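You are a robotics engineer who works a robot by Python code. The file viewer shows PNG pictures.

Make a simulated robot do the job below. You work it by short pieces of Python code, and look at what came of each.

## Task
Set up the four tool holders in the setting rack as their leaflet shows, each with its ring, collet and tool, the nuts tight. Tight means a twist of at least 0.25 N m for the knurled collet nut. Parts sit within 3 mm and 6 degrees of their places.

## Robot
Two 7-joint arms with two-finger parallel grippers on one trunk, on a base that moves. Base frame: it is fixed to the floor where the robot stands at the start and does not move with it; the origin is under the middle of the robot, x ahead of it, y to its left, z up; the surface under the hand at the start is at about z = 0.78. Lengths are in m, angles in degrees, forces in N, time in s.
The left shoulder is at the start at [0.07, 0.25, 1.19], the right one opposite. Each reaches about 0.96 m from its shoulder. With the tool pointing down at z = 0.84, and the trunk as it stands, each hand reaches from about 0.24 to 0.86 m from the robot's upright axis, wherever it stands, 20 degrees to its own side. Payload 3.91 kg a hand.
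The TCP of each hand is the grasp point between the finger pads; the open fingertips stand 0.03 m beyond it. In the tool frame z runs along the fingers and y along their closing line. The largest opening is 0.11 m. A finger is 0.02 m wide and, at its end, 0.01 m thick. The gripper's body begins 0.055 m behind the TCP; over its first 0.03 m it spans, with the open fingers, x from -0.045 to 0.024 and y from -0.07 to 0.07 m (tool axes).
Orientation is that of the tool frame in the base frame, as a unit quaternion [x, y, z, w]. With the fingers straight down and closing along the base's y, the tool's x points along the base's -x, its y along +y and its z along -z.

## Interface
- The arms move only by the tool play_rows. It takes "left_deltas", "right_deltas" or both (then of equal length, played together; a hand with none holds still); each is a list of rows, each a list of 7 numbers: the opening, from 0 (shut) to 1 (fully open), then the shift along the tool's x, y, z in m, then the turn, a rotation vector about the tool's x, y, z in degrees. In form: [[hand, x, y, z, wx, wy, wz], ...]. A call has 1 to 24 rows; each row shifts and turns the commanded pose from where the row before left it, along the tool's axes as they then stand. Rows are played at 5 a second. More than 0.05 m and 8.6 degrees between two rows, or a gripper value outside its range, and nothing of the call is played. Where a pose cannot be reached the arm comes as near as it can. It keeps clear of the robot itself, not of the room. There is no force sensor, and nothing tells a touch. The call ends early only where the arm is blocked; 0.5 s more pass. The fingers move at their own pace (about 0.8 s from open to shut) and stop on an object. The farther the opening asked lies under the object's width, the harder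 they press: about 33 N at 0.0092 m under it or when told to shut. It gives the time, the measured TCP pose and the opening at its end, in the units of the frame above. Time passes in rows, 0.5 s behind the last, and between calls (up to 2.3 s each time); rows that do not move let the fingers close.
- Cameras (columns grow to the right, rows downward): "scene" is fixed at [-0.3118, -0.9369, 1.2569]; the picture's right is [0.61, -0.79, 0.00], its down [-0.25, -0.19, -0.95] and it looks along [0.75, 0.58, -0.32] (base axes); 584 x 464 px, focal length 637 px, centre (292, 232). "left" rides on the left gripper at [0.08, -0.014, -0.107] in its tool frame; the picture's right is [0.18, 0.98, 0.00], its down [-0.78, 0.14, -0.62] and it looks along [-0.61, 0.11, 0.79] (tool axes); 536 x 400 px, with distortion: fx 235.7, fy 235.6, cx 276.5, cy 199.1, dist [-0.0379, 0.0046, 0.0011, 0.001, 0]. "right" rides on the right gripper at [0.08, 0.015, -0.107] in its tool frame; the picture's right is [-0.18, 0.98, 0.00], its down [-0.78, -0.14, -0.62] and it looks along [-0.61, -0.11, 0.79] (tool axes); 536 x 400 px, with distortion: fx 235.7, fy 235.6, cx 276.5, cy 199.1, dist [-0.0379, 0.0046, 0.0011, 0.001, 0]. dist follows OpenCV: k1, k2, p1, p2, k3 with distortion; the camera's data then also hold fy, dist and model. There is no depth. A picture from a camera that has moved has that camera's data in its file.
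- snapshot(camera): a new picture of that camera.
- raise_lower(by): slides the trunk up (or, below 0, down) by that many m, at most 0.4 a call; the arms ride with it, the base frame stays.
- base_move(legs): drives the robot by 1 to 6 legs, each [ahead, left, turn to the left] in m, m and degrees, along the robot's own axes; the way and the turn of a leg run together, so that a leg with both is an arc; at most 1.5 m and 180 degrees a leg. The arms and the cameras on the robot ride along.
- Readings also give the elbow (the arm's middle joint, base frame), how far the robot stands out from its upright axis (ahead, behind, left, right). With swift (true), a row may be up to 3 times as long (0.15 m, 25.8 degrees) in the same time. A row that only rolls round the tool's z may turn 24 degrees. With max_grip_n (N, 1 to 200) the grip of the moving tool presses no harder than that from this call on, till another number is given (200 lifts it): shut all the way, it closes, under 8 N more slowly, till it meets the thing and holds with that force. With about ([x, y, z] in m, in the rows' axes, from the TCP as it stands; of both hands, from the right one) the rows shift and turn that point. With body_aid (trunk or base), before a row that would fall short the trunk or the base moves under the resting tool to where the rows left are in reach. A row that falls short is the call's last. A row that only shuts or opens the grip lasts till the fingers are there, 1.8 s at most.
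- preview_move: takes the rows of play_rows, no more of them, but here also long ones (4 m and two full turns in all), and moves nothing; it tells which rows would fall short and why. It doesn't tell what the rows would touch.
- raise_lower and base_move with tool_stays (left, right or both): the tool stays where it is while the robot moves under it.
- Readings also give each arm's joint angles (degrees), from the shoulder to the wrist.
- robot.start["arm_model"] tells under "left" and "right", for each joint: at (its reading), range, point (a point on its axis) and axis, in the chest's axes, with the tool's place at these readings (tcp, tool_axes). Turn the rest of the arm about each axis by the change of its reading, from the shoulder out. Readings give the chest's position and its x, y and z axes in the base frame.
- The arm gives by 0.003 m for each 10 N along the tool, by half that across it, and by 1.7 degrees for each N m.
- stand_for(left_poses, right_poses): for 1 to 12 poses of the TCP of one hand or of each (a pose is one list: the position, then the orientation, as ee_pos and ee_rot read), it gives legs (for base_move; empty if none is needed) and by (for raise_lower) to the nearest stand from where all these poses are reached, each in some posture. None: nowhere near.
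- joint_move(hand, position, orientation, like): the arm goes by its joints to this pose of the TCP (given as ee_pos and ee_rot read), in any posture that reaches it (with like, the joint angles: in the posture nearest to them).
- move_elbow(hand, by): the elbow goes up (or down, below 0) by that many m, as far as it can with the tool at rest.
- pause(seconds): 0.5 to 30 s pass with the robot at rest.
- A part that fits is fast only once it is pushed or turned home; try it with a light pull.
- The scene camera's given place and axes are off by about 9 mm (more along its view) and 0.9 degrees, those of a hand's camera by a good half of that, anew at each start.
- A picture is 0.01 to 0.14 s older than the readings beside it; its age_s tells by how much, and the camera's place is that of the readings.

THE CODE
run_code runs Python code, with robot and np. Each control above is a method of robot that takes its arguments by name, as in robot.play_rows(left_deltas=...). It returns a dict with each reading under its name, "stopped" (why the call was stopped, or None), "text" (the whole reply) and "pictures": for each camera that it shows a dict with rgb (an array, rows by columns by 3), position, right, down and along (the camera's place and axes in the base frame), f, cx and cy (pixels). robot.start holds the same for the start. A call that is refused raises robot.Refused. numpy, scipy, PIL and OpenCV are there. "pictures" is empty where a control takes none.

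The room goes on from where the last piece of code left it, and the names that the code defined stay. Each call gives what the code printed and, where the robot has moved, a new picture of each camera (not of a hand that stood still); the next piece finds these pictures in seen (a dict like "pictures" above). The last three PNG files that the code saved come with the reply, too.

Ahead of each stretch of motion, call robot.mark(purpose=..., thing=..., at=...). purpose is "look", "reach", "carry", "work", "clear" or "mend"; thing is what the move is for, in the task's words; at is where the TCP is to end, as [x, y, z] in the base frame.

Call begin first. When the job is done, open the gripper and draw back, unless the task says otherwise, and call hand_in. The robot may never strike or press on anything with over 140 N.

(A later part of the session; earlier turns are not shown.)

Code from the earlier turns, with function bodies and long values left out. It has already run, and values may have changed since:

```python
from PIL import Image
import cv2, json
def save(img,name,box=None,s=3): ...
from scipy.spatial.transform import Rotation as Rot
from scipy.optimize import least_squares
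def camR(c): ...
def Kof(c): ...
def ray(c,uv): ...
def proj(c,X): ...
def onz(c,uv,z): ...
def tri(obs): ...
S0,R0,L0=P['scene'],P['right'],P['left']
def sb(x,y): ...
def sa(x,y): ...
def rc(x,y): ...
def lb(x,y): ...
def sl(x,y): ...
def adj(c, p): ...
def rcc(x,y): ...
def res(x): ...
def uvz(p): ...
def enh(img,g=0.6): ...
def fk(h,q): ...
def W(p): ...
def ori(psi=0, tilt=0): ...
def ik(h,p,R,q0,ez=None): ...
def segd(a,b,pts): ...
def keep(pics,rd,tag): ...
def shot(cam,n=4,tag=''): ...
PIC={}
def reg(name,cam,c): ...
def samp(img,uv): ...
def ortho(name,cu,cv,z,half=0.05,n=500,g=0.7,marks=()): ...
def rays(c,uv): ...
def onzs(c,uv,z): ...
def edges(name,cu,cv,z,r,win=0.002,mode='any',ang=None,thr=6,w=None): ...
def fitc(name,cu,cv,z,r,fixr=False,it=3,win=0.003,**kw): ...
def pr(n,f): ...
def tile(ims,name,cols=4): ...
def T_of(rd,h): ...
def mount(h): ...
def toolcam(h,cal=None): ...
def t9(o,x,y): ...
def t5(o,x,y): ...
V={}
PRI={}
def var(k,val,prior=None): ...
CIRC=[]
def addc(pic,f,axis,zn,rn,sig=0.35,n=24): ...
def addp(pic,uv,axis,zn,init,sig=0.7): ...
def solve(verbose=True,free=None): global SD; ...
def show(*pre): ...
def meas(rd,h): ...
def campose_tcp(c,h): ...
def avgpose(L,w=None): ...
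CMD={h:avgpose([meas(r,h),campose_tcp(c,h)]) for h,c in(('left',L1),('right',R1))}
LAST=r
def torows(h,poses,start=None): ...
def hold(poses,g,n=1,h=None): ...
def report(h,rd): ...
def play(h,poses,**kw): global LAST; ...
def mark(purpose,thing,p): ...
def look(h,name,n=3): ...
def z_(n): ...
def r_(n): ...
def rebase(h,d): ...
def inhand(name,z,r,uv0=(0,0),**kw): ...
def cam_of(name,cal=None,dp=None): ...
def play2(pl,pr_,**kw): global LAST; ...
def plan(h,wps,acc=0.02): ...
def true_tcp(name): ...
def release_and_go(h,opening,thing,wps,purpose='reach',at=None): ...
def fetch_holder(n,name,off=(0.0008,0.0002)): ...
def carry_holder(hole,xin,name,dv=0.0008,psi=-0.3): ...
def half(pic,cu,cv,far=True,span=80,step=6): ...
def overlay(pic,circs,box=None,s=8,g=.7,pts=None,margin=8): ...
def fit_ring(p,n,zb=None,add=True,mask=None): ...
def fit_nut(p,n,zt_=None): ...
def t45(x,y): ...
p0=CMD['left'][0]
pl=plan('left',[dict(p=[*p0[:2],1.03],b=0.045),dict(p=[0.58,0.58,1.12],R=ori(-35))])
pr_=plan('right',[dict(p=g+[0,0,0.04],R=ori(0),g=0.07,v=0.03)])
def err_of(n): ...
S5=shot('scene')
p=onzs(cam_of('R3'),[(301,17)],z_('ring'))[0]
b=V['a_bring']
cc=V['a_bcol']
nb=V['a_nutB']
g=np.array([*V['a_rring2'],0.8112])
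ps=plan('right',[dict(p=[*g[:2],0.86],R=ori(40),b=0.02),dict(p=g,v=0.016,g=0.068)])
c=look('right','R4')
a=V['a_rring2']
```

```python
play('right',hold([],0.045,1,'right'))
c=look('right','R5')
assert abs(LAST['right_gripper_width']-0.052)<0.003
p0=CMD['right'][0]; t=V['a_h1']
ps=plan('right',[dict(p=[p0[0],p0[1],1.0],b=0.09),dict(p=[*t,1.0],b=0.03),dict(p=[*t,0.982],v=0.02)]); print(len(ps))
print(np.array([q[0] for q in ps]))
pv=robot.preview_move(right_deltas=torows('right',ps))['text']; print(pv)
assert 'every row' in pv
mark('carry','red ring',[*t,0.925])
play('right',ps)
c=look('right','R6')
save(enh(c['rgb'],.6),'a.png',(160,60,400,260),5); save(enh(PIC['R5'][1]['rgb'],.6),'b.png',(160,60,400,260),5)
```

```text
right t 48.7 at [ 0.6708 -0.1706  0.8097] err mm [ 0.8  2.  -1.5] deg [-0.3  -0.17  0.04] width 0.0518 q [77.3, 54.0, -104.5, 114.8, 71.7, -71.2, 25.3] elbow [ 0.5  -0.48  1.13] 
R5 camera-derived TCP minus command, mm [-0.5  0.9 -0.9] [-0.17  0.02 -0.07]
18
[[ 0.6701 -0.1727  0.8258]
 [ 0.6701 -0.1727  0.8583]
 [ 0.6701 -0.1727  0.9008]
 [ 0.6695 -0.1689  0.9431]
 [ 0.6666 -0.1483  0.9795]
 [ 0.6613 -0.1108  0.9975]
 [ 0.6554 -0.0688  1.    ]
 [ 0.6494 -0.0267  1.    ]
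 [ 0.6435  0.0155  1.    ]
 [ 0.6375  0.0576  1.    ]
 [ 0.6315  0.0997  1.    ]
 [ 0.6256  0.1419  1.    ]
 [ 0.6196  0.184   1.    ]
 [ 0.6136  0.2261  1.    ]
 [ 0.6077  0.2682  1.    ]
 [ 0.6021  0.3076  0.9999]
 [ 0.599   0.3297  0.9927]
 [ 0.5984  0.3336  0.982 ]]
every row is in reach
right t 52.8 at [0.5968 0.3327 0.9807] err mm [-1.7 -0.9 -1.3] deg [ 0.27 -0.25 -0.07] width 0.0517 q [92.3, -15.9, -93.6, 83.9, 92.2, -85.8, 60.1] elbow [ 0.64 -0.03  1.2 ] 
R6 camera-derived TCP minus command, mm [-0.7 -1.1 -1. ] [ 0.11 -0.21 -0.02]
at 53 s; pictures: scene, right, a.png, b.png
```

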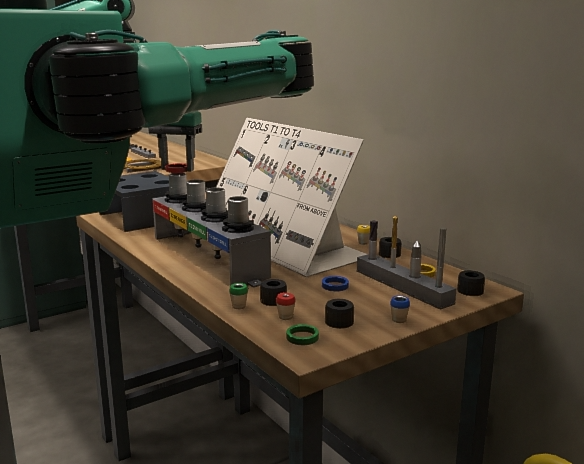

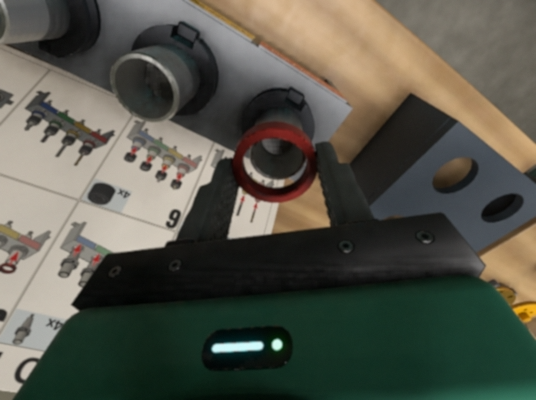

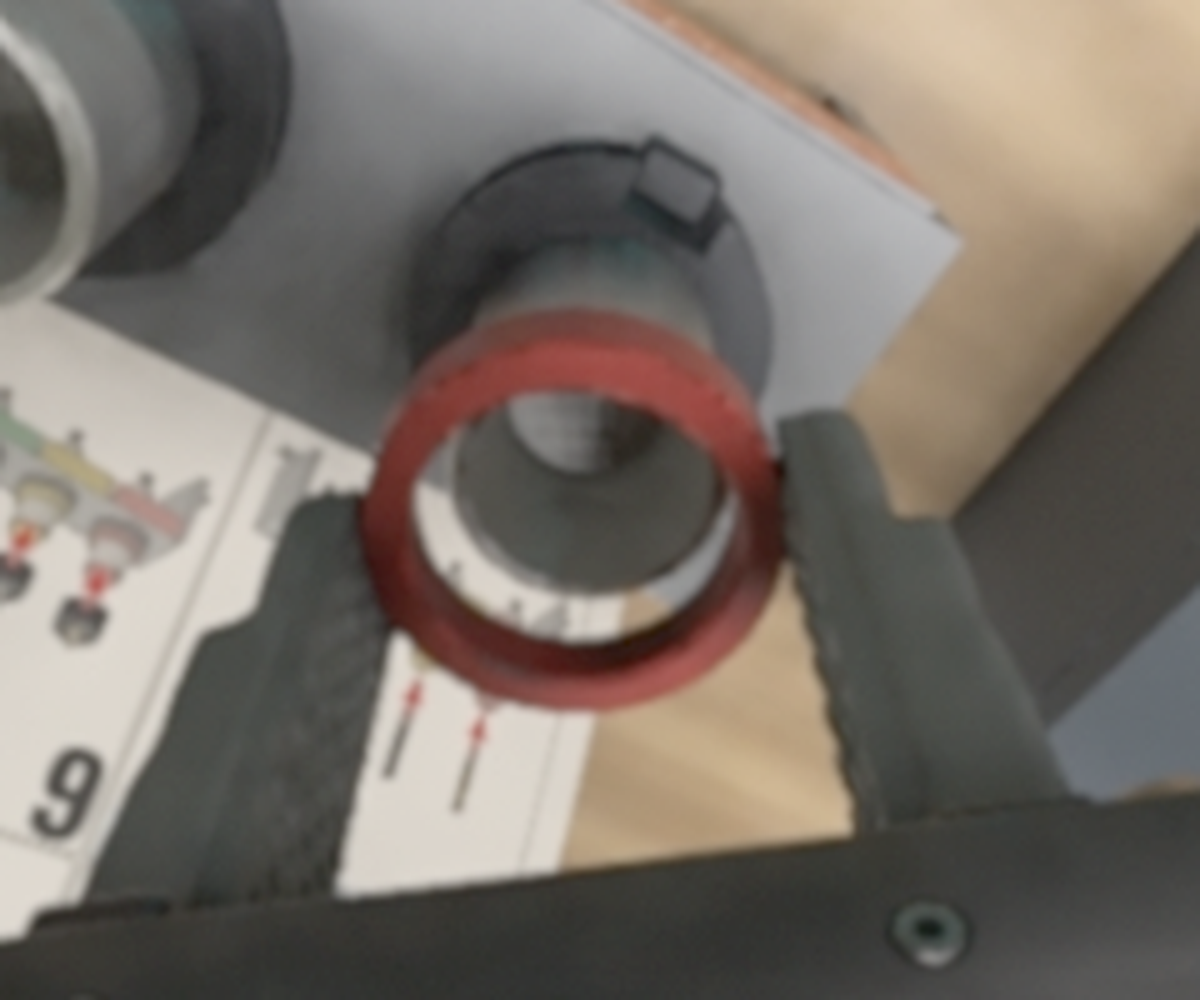

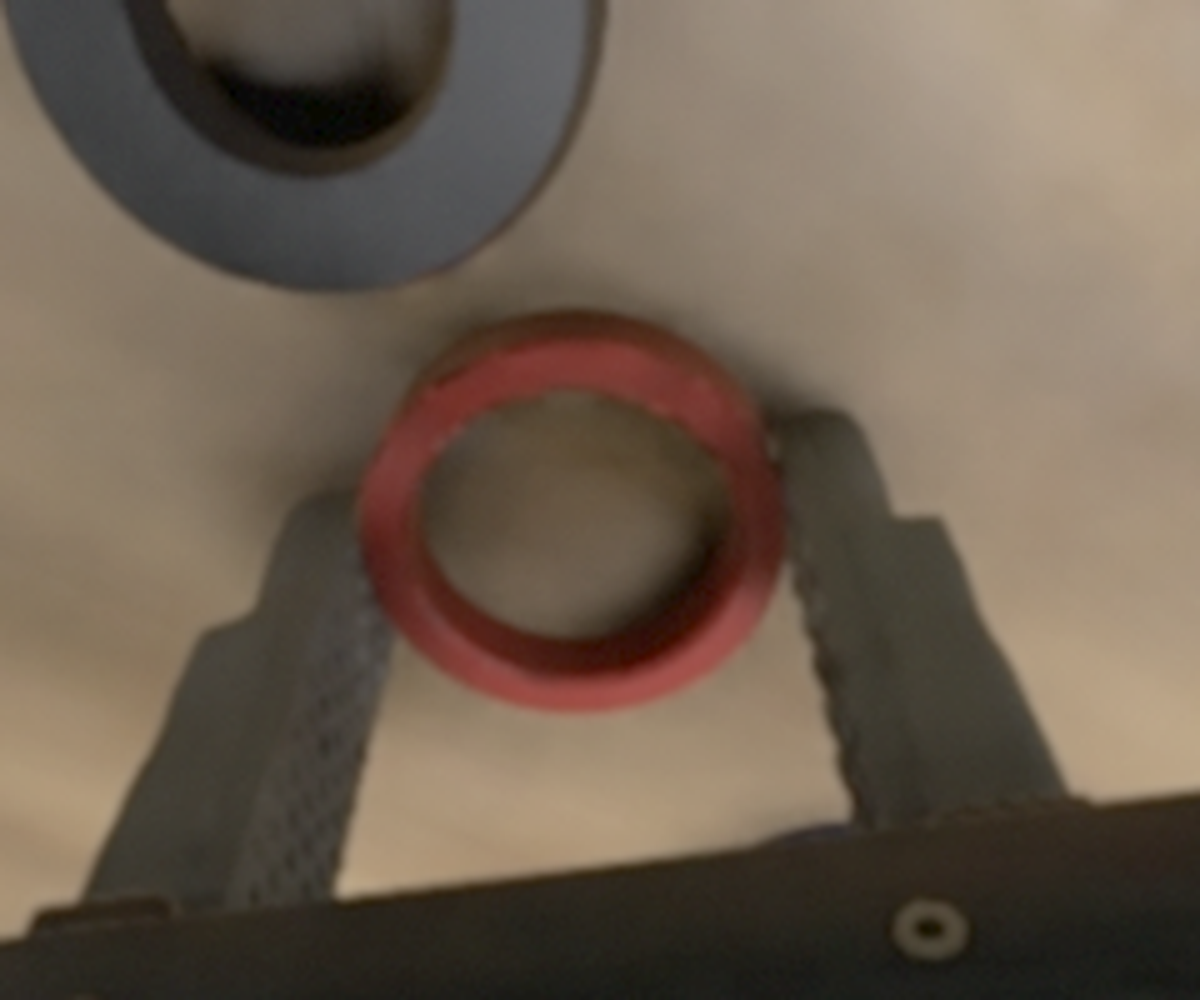

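```python
# holders as they stand in the rack
for p,ns in dict(L8=(4,),L10=(3,),L12=(2,),L13=(1,2,3,4)).items():
    for k in ns:
        f=fitc(p,*V['a_h%d'%k],z_('hold'),0.0169,mode='rise',win=0.0015) if p!='L13' else fitc(p,*V['a_h%d'%k],z_('hold'),0.0181,mode='ridge',win=0.003)
        pr(p+' H%d'%k,f)
def toolpic(name):
    h,c=PIC[name]; tc=toolcam(h); tc['rgb']=c['rgb']; PIC['_t']=('_tool',tc); return '_t'
def fit_multi(pic,parts,u0,v0,freez=False,it=2,z0=0.0):
    """parts: (z,r,ang or 'far'/'near',mode[,span]); one common axis"""
    c=cam_of(pic); p=np.array([u0,v0,z0]); 
    for i in range(it):
        E=[]
        for q in parts:
            ang=half(pic,p[0],p[1],far=q[2]=='far',span=q[4] if len(q)>4 else 72,step=5) if isinstance(q[2],str) else q[2]
            kw=dict(mode=q[3]) if isinstance(q[3],str) else dict(mode='w',w=q[3])
            e=edges(pic,p[0],p[1],q[0]+p[2],q[1],win=0.003 if i==0 else 0.0015,ang=ang,thr=3,**kw); E.append(e)
        def f(x): return np.concatenate([(np.linalg.norm(onzs(c,e,q[0]+(x[2] if freez else z0))[:,:2]-x[:2],axis=1)-q[1])*1000 for e,q in zip(E,parts) if len(e)]+[[(x[2]-z0)*1]])
        s=least_squares(f,p,loss='cauchy',f_scale=0.3,x_scale=1e-3); p=s.x
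    k=0; info=[]
    for e in E: info.append((len(e),round(float(np.median(s.fun[k:k+len(e)])),2) if len(e) else None)); k+=len(e)
    return p,info,np.vstack(E)
RCOL={'r':(1,-.7,-.5),'b':(-1,-.4,1),'g':(-1,.8,-.2),'y':(.4,.6,-1.1)}
def ring_in_hand(name,col,zb):
    t=toolpic(name); w=np.array(RCOL[col]); zt=zb-0.0095
    parts=[(zt,.0262,'far',-w),(zb,.0262,'near',-w,60),(zt,.0207,'near',w),(zb,.0207,'far',w)]
    out=[]
    for fz in(False,True):
        p,info,E=fit_multi(t,parts,0.0,0.0,freez=fz); print(name,'ring in hand',(p*1000).round(2),info); out.append(p)
    return out,overlay(t,[(p[0],p[1],q[0]+p[2],q[1]) for q in parts],s=600,pts=E)
zb=true_tcp('R4')[0][2]-z_('tab'); print(zb)
o5,im5=ring_in_hand('R5','r',zb); o6,im6=ring_in_hand('R6','r',zb)
zh=z_('hold'); zr=z_('rack')
ims=[im5,im6]
for k in(1,2):
    a=V['a_h%d'%k]; ims.append(overlay('R6',[(*a,zh-.001,.02),(*a,zh,.0169),(*a,zr+.0005,.03175),(*a,zr+.0158,.03175)],s=600))
tile(ims,'a.png',2)
```

```text
L8 H4 0.5990 0.0629 z 0.9389 r 0.0169 n 60 rms 0.07
L10 H3 0.5982 0.1531 z 0.9389 r 0.0170 n 60 rms 0.09
L12 H2 0.5992 0.2444 z 0.9389 r 0.0170 n 60 rms 0.07
L13 H1 0.5976 0.3320 z 0.9389 r 0.0181 n 47 rms 0.19
L13 H2 0.5980 0.2418 z 0.9389 r 0.0182 n 41 rms 0.22
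L13 H3 0.5972 0.1502 z 0.9389 r 0.0181 n 29 rms 0.13
L13 H4 0.5981 0.0603 z 0.9389 r 0.0180 n 23 rms 0.23
0.03119683369944415
R5 ring in hand [ 0.36 -0.23  0.  ] [(29, 0.16), (15, 0.18), (29, 0.04), (15, -0.19)]
R5 ring in hand [ 0.68 -0.15 -0.52] [(29, 0.07), (14, 0.08), (29, -0.07), (15, -0.26)]
R6 ring in hand [ 0.51 -0.23  0.  ] [(29, 0.05), (24, 0.42), (29, -0.06), (25, 0.07)]
R6 ring in hand [ 1.   -0.15 -0.74] [(29, -0.06), (25, 0.19), (29, -0.21), (25, 0.03)]
at 53 s; pictures: a.png
```

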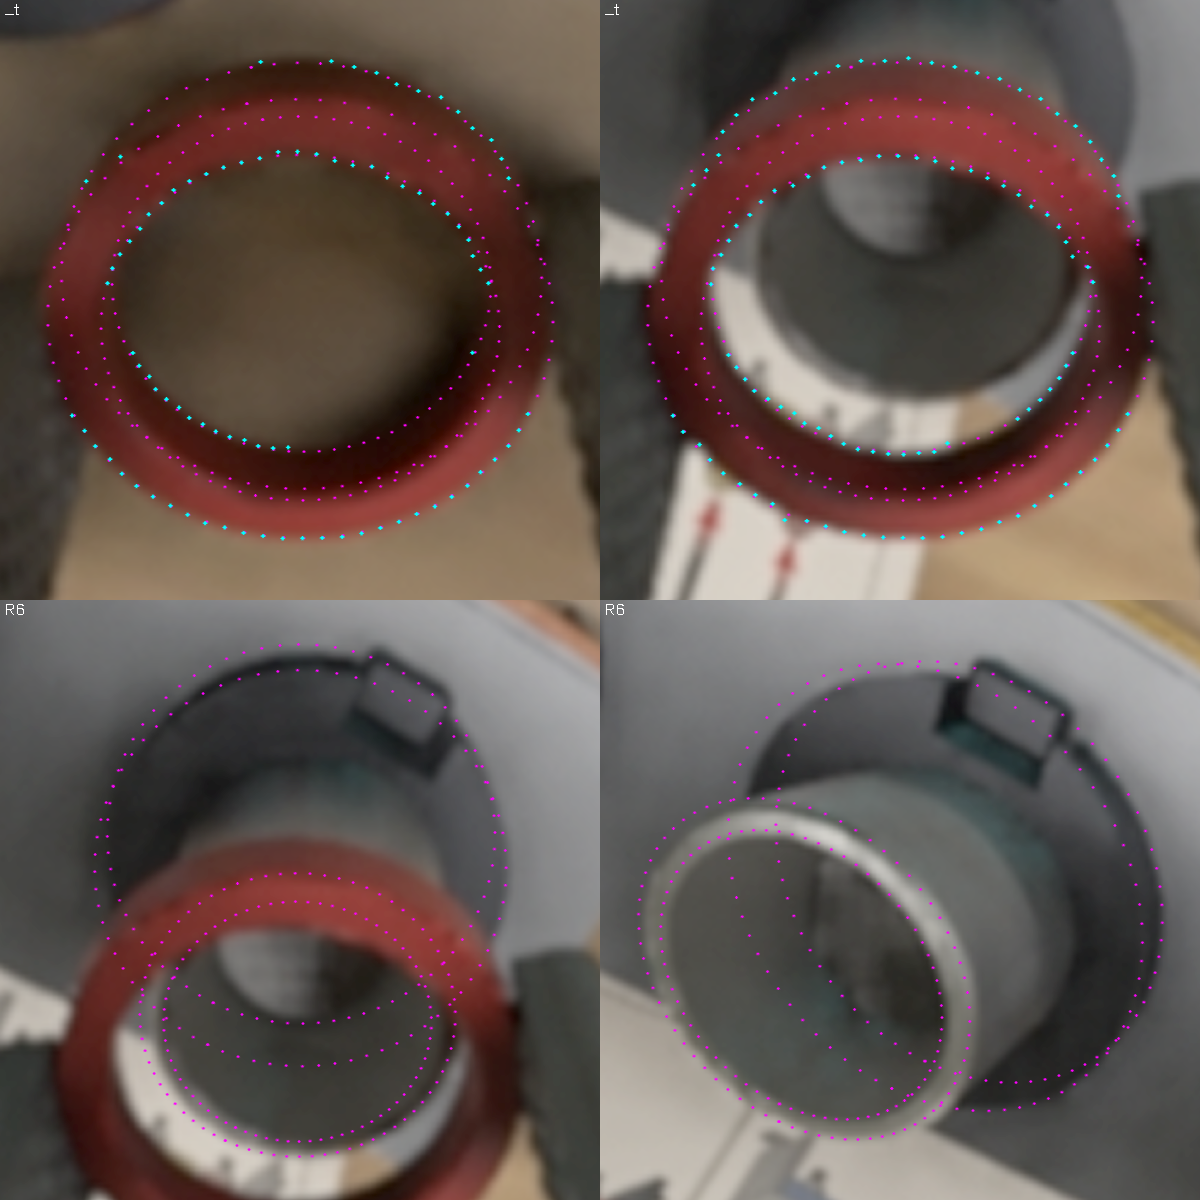

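```python
def adde(p,axis,zn,rn,z,r,ang,mode,sig=0.4,n=20,win=0.002,thr=4,**kw):
    a=V['a_'+axis]; z=z_(zn) if 'z_'+zn in V else z; r=r_(rn) if 'r_'+rn in V else r
    e=edges(p,*a,z,r,win=win,mode=mode,ang=ang,thr=thr,**kw)
    if len(e)>5: addc(p,dict(e=e,u=a[0],v=a[1],z=z,r=r),axis,zn,rn,sig=sig,n=n)
    return e
def visible(pic,cu,cv,z,r,ang,mask=None):
    """drop angles hidden by the hand (or by the mask)"""
    c=cam_of(pic); a=np.radians(np.array(ang,float)); uv=proj(c,np.stack([cu+r*np.cos(a),cv+r*np.sin(a),np.full(len(a),z)],1))
    ok=(uv[:,0]>3)&(uv[:,0]<532)&(uv[:,1]>3)&(uv[:,1]<396)
    if mask is not None:
        ok&=~mask[np.clip(uv[:,1].astype(int),0,399),np.clip(uv[:,0].astype(int),0,535)]
    return np.array(ang)[ok]
def handmask(h,width,held=()):
    tc=toolcam(h); m=np.zeros((400,536),np.uint8)
    def hull(Xs): cv2.fillConvexPoly(m,cv2.convexHull(proj(tc,Xs).astype(np.float32)).astype(np.int32),1)
    for s in(-1,1):
        hull([[x_,s*(width/2+y_),z] for x_ in(-.0105,.0105) for y_ in(0,.011) for z in(.03,-.055)])
        hull([[x_,s*(width/2+y_),z] for x_ in(-.0115,.0115) for y_ in(0,.019) for z in(.004,-.055)])
    hull([[x_,y_,z] for x_ in(-.045,.024) for y_ in np.linspace(-.07,.07,7) for z in(-.056,-.09)])
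    a=np.radians(np.arange(0,360,15))
    for H_ in held: hull([[H_['x']+r*np.cos(t),H_.get('y',0)+r*np.sin(t),z] for z,r in H_['prof'] for t in a])
    return cv2.dilate(m,np.ones((5,5),np.uint8))>0
def fit_holders(p,ks,mask,bore=True,flange=True):
    E=[]
    for k in ks:
        a=V['a_h%d'%k]
        if bore:
            ang=visible(p,*a,z_('hold'),.017,np.arange(0,360,6),mask)
            if len(ang)>8: E.append(adde(p,'h%d'%k,'hold','bore',0,0,ang,'rise'))
        if flange:
            ang=half(p,*a,far=False,span=60,step=4); ang=ang[(np.abs((ang%360)-180)>24)&(np.abs(((ang+180)%360)-180)>24)]
            ang=visible(p,*a,z_('rack'),.0317,ang,mask)
            if len(ang)>6: E.append(adde(p,'h%d'%k,'rack','flB',0,.0317,ang,'rise',sig=.5,n=14))
    return np.vstack(E)
for p,ns in dict(L8=(4,),L10=(3,),L12=(2,)).items(): fit_holders(p,ns,handmask('left',.04))
for p,ns in dict(L8=(2,1),L10=(1,)).items():
    for k in ns: addc(p,fitc(p,*V['a_h%d'%k],z_('rack'),0.0228,win=.002),'h%d'%k,'rack','hole')
mk=handmask('right',.052,[dict(x=0,prof=[(.022,.0265),(.031,.0265)])])
for i in range(2):
    E=fit_holders('R6',(1,2,3),mk)
    e=adde('R6','h1','hold','noseT',0,.0196,half('R6',*V['a_h1'],span=60,step=4),'rise',win=.0025)
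    e2=adde('R6','h2','hold','noseT',0,.0196,half('R6',*V['a_h2'],span=60,step=4),'any')
    solve()
show('cal_r','a_h','r_','z_ho','z_ra','dp_R6'); e6=err_of('R6')
zh=z_('hold'); zr=z_('rack')
tile([overlay('R6',[(*V['a_h%d'%k],zh,r_('noseT')),(*V['a_h%d'%k],zh,r_('bore')),(*V['a_h%d'%k],zr,r_('flB'))],s=700,pts=np.vstack([E,e,e2])) for k in(1,2)],'a.png',2)
```

```text
median residuals {'L0': 0.26, 'L1': 0.26, 'L10': 0.18, 'L12': 0.16, 'L2': 0.25, 'L3': 0.24, 'L4': 0.28, 'L5': 0.3, 'L8': 0.34, 'R0': 0.39, 'R1': 0.38, 'R2': 0.37, 'R3': 0.32, 'R4': 0.3, 'R6': 0.73, 'S0': 0.28, 'tool': 0.2}
median residuals {'L0': 0.26, 'L1': 0.26, 'L10': 0.18, 'L12': 0.16, 'L2': 0.25, 'L3': 0.25, 'L4': 0.28, 'L5': 0.31, 'L8': 0.36, 'R0': 0.39, 'R1': 0.38, 'R2': 0.37, 'R3': 0.32, 'R4': 0.3, 'R6': 0.68, 'S0': 0.28, 'tool': 0.2}
cal_right [ 0.0012  0.0027  0.0055 -0.005  -0.0092  0.0015] +- [0.2 0.4 0.6 1.1 1.  0.8]
z_rack [0.8772] +- [0.7]
a_h1 [0.5985 0.3339] +- [0.3 0.2]
r_hole [0.0228] +- [0.]
a_h2 [0.5982 0.244 ] +- [0.3 0.2]
a_h3 [0.5979 0.1537] +- [0.3 0.2]
a_h4 [0.5979 0.0639] +- [0.3 0.2]
z_hold [0.9394] +- [0.7]
r_rim [0.0181] +- [0.]
r_bore [0.0169] +- [0.]
r_ringO [0.0265] +- [0.1]
r_ringI [0.0206] +- [0.1]
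r_nutT [0.023] +- [0.2]
r_nutO [0.0243] +- [0.2]
r_flB [0.0306] +- [0.1]
r_noseT [0.019] +- [0.1]
dp_R6 [-0.0007 -0.0003  0.0002 -0.0015 -0.      0.0007] +- [0.3 0.3 0.3 1.  1.  0.9]
R6 true [0.5977 0.332  0.9807] err [-0.8 -1.6 -1.3] [ 0.25 -0.29 -0.08]
at 53 s; pictures: a.png
```

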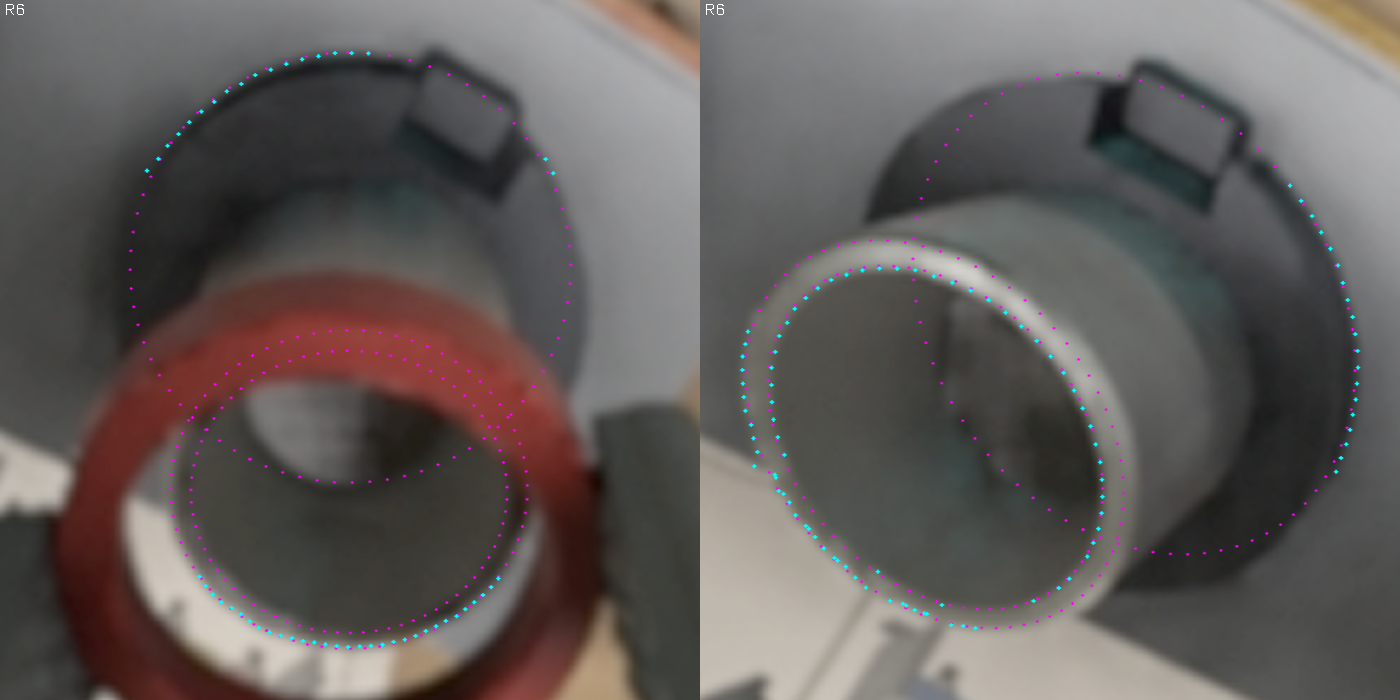

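```python
CIRC[:]=[(q[0],q[1],q[2],'flB',q[4],q[5]) if q[4]=='flB' else q for q in CIRC]
var('z_flB',0.880); PRI['r_flB']=(np.array([0.0316]),np.array([0.0003]))
def fit_holders(p,ks,mask,bore=True,flange=True):
    E=[np.zeros((0,2))]
    for k in ks:
        a=V['a_h%d'%k]
        if bore:
            ang=visible(p,*a,z_('hold'),.017,np.arange(0,360,6),mask)
            if len(ang)>8: E.append(adde(p,'h%d'%k,'hold','bore',0,0,ang,'rise'))
        if flange:
            ang=half(p,*a,far=False,span=60,step=4); ang=ang[(np.abs((ang%360)-180)>24)&(np.abs(((ang+180)%360)-180)>24)]
            ang=visible(p,*a,z_('flB'),.0317,ang,mask)
            if len(ang)>6: E.append(adde(p,'h%d'%k,'flB','flB',0,.0317,ang,'rise',sig=.5,n=14))
    return np.vstack(E)
solve(); show('cal_r','a_h','r_f','r_n','z_fl','z_ho','z_ra','z_tab','dp_R6'); e6=err_of('R6')
p,R=true_tcp('R6')
zb=true_tcp('R4')[0][2]-z_('tab'); o6,_=ring_in_hand('R6','r',zb)
ring=p+R@np.array([o6[0][0],o6[0][1],zb]); print('ring bottom',ring,'holder',V['a_h1'],'correction mm',(V['a_h1']-ring[:2])*1000)
pp,info,E=fit_multi('R6',[(z_('hold'),r_('noseT'),'far','rise',62)],*V['a_h1']); print('direct',pp,info,(pp[:2]-ring[:2])*1000)
S=shot('scene'); reg('S6','scene',S); Image.fromarray(overlay('S6',[(*ring,.026),(*V['a_h1'],z_('hold'),.02)],s=800,margin=20)).save('a.png')
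```

```text
median residuals {'L0': 0.28, 'L1': 0.25, 'L10': 0.25, 'L12': 0.19, 'L2': 0.24, 'L3': 0.24, 'L4': 0.28, 'L5': 0.29, 'L8': 0.31, 'R0': 0.38, 'R1': 0.38, 'R2': 0.37, 'R3': 0.32, 'R4': 0.3, 'R6': 0.68, 'S0': 0.3, 'tool': 0.21}
cal_right [ 0.0012  0.0028  0.0055 -0.0047 -0.0091  0.0014] +- [0.2 0.4 0.6 1.1 1.  0.8]
z_rack [0.8771] +- [0.7]
z_tab [0.7791] +- [0.8]
a_h1 [0.5985 0.334 ] +- [0.3 0.2]
a_h2 [0.5983 0.244 ] +- [0.3 0.2]
a_h3 [0.5979 0.1538] +- [0.3 0.2]
a_h4 [0.5979 0.0639] +- [0.3 0.2]
z_hold [0.9395] +- [0.7]
r_nutT [0.023] +- [0.2]
r_nutO [0.0243] +- [0.2]
r_flB [0.031] +- [0.1]
r_noseT [0.019] +- [0.1]
dp_R6 [-0.0007 -0.0001 -0.     -0.0012  0.0001  0.0004] +- [0.3 0.3 0.3 1.  1.  1. ]
z_flB [0.8785] +- [0.8]
R6 true [0.5976 0.3321 0.9809] err [-0.8 -1.6 -1.1] [ 0.24 -0.28 -0.06]
R6 ring in hand [ 0.41 -0.28  0.  ] [(29, 0.07), (24, 0.48), (29, -0.0), (25, 0.1)]
R6 ring in hand [ 1.06 -0.18 -0.97] [(29, -0.06), (25, 0.18), (29, -0.21), (25, 0.06)]
ring bottom [0.5976 0.3317 0.9496] holder [0.5985 0.334 ] correction mm [0.8861 2.2847]
direct [0.5983 0.3339 0.    ] [(25, 0.02)] [0.716  2.1414]
at 53 s; pictures: a.png
```

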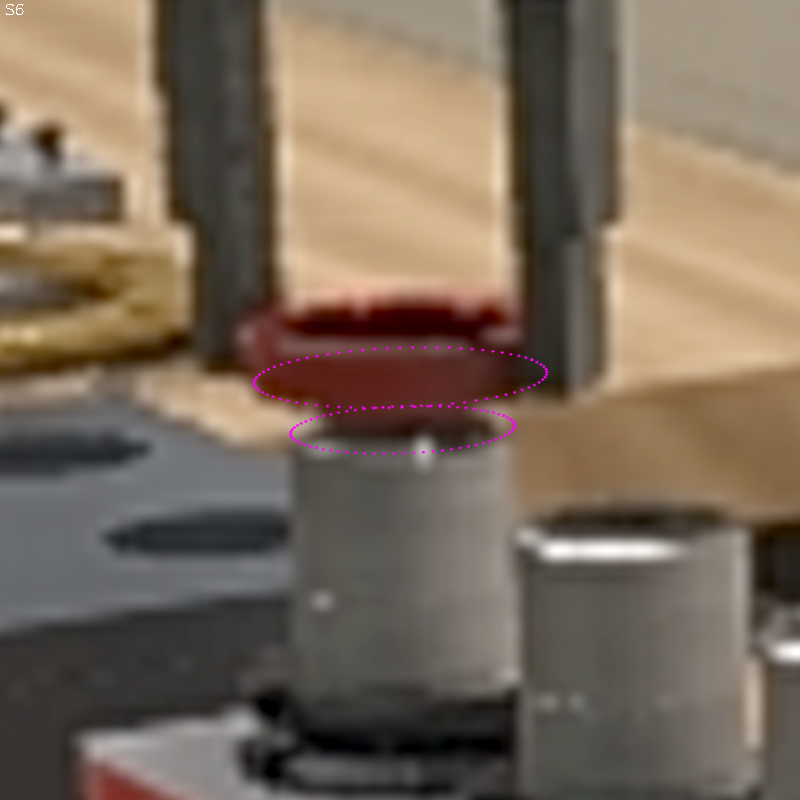

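```python
p0=CMD['right'][0]; t=p0[:2]+[0.0008,0.0022]
ps=plan('right',[dict(p=[*t,0.976],v=0.005),dict(p=[*t,0.965],v=0.005)]); print(len(ps))
play('right',ps); c=look('right','R7')
o,im=ring_in_hand('R7','r',zb)
e=(c['tcp'][0]-CMD['right'][0])*1000; print(e)
save(enh(c['rgb'],.6),'a.png',(160,60,400,260),4)
if e[2]<1.0:
    ps=plan('right',[dict(p=[*t,0.933],v=0.014),dict(p=[*t,0.9245],v=0.005)]); print(len(ps))
    play('right',ps); c=look('right','R8'); o,im=ring_in_hand('R8','r',zb)
    save(enh(c['rgb'],.6),'b.png',(160,60,400,260),4)
    S=shot('scene'); save(enh(S['rgb'],.7),'c.png',(140,140,280,250),8)
```

```text
4
right t 53.8 at [0.5977 0.3366 0.9632] err mm [-1.5  0.8 -1.8] deg [-0.16  0.05 -0.07] width 0.0517 q [90.8, -16.6, -94.8, 82.7, 91.3, -85.1, 59.5] elbow [ 0.64 -0.03  1.19] 
R7 camera-derived TCP minus command, mm [-0.9 -1.3 -0.1] [-0.11  0.03  0.03]
R7 ring in hand [ 0.47 -0.25  0.  ] [(29, -0.04), (22, 0.33), (29, -0.3), (3, 0.72)]
R7 ring in hand [ 0.13 -0.27  0.48] [(29, 0.01), (22, 0.47), (29, -0.16), (3, 0.72)]
[-1.2036 -0.235  -0.9525]
5
right t 55.0 at [0.5989 0.3359 0.9247] err mm [-0.3  0.1  0.2] deg [-0.05 -0.16 -0.07] width 0.0517 q [87.1, -17.0, -98.3, 81.7, 88.0, -82.3, 59.3] elbow [ 0.64 -0.03  1.17] 
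R8 camera-derived TCP minus command, mm [-0.  -0.7  2.6] [-0.08 -0.12 -0.06]
R8 ring in hand [ 1.08 -0.14  0.  ] [(3, 0.47), (22, 0.18), (22, -0.22), (0, None)]
R8 ring in hand [ 2.61 -0.17 -3.78] [(3, -0.27), (22, 0.02), (22, -0.08), (0, None)]
at 55 s; pictures: scene, right, a.png, b.png, c.png
```

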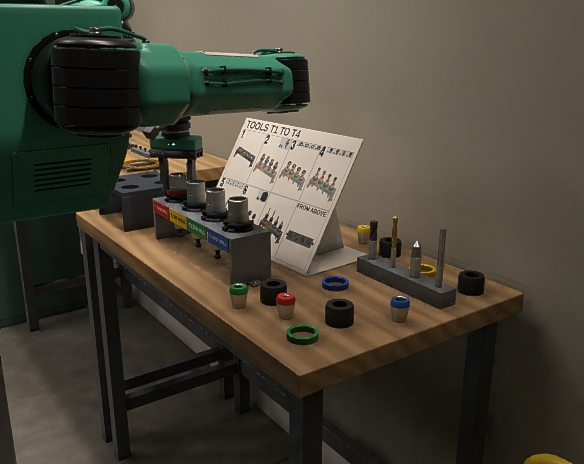

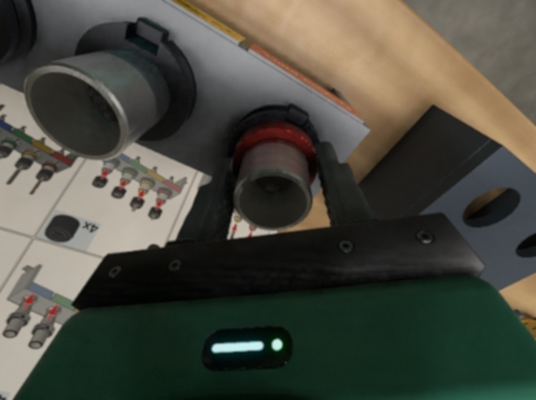

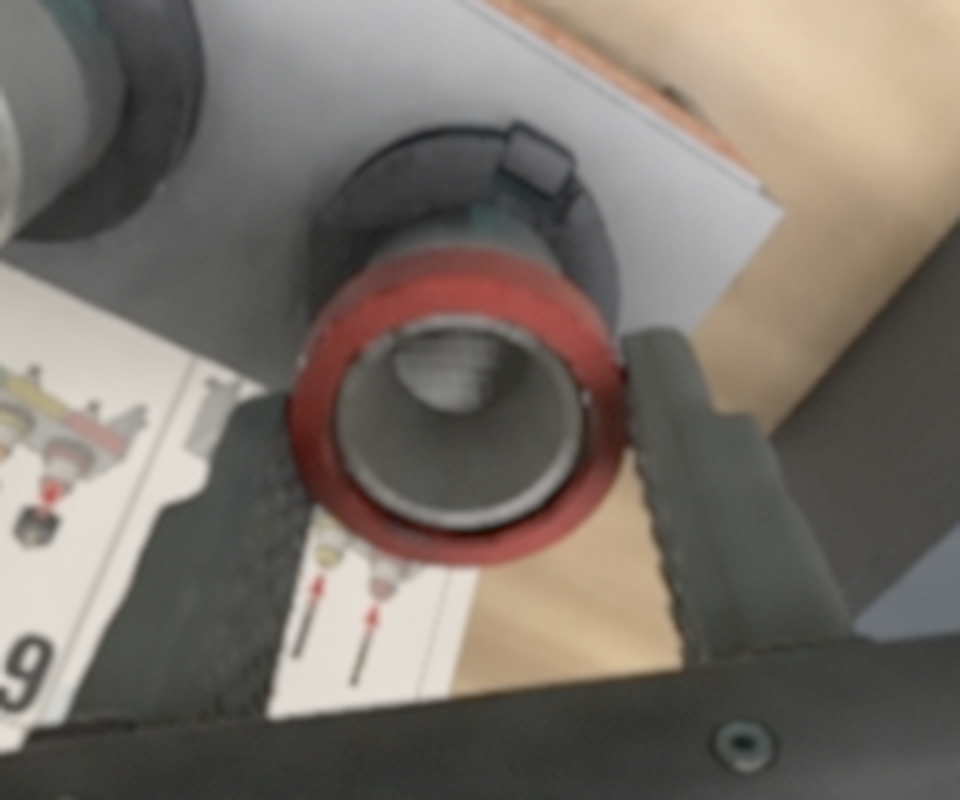

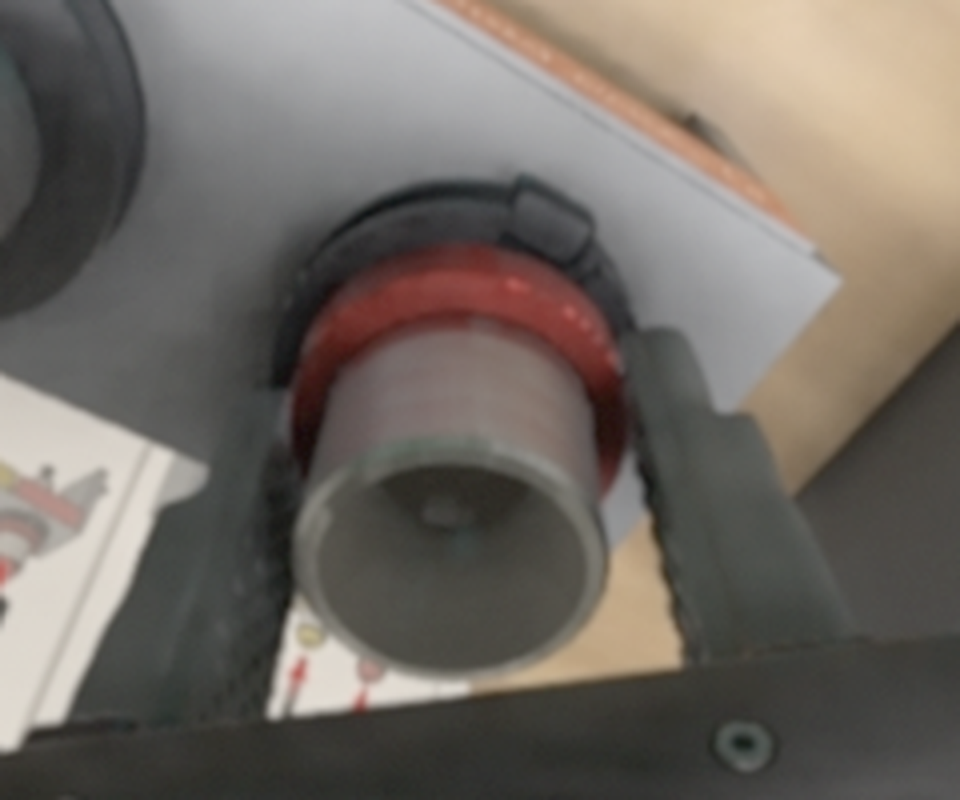

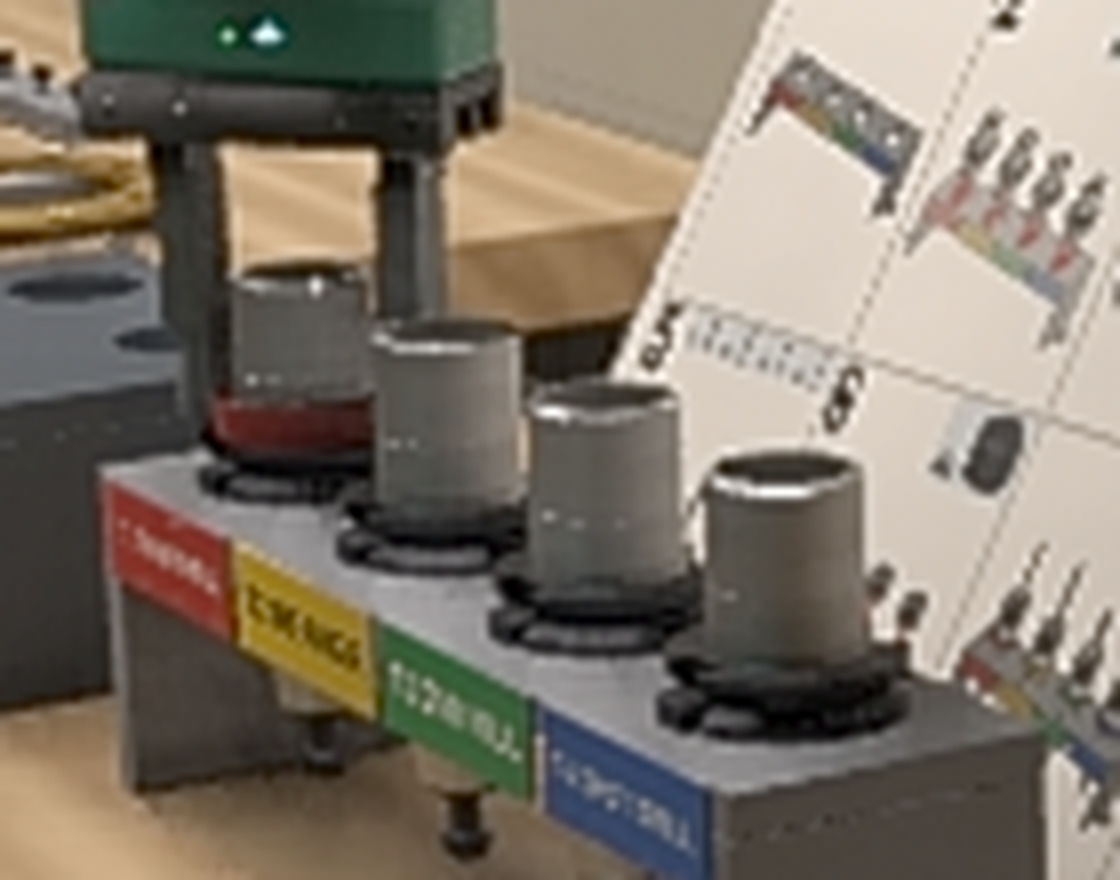

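```python
E=fit_holders('R8',(1,2),handmask('right',.052)); solve(); err_of('R8'); show('z_')
# vertical wall edge seen in R0, R1, R2, R3
ims=[cv2.resize(enh(PIC[p][1]['rgb'][60:330,0:270],.45),None,fx=3,fy=3,interpolation=cv2.INTER_CUBIC) for p in('R0','R1','R2','R3')]
tile(ims,'a.png',2)
c=cam_of('S0')
print(onzs(c,np.array([(330,770),(640,1020),(720,1092)])/2.5-.5,0))
S=shot('scene'); reg('S7','scene',S)
save(enh(S['rgb'],.5),'b.png',(100,280,400,464),5)
cl=look('left','L14'); save(enh(cl['rgb'],.55),'c.png',(0,40,300,340),4)
```

```text
median residuals {'L0': 0.27, 'L1': 0.25, 'L10': 0.24, 'L12': 0.18, 'L2': 0.25, 'L3': 0.24, 'L4': 0.28, 'L5': 0.29, 'L8': 0.31, 'R0': 0.38, 'R1': 0.38, 'R2': 0.37, 'R3': 0.33, 'R4': 0.28, 'R6': 0.68, 'R8': 0.35, 'S0': 0.3, 'tool': 0.2}
R8 true [0.5991 0.3352 0.9261] err [-0.2 -0.6  1.6] [-0.09 -0.13 -0.07]
z_ring [0.789] +- [0.8]
z_col [0.8181] +- [1.3]
z_nut [0.812] +- [0.9]
z_reamer [0.9181] +- [1.4]
z_drill [0.9137] +- [1.8]
z_rack [0.877] +- [0.7]
z_tab [0.7791] +- [0.8]
z_st [0.8757] +- [1.1]
z_blk1t [0.8086] +- [1.9]
z_hold [0.9394] +- [0.7]
z_leafTR [1.0425] +- [1.6]
z_flB [0.8782] +- [0.8]
[[0.9574 1.706  0.    ]
 [0.9936 0.6593 0.    ]
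 [0.991  0.4601 0.    ]]
L14 camera-derived TCP minus command, mm [-0.6 -1.5 -0.6] [-0.03  0.38 -0.04]
at 55 s; pictures: a.png, b.png, c.png
```

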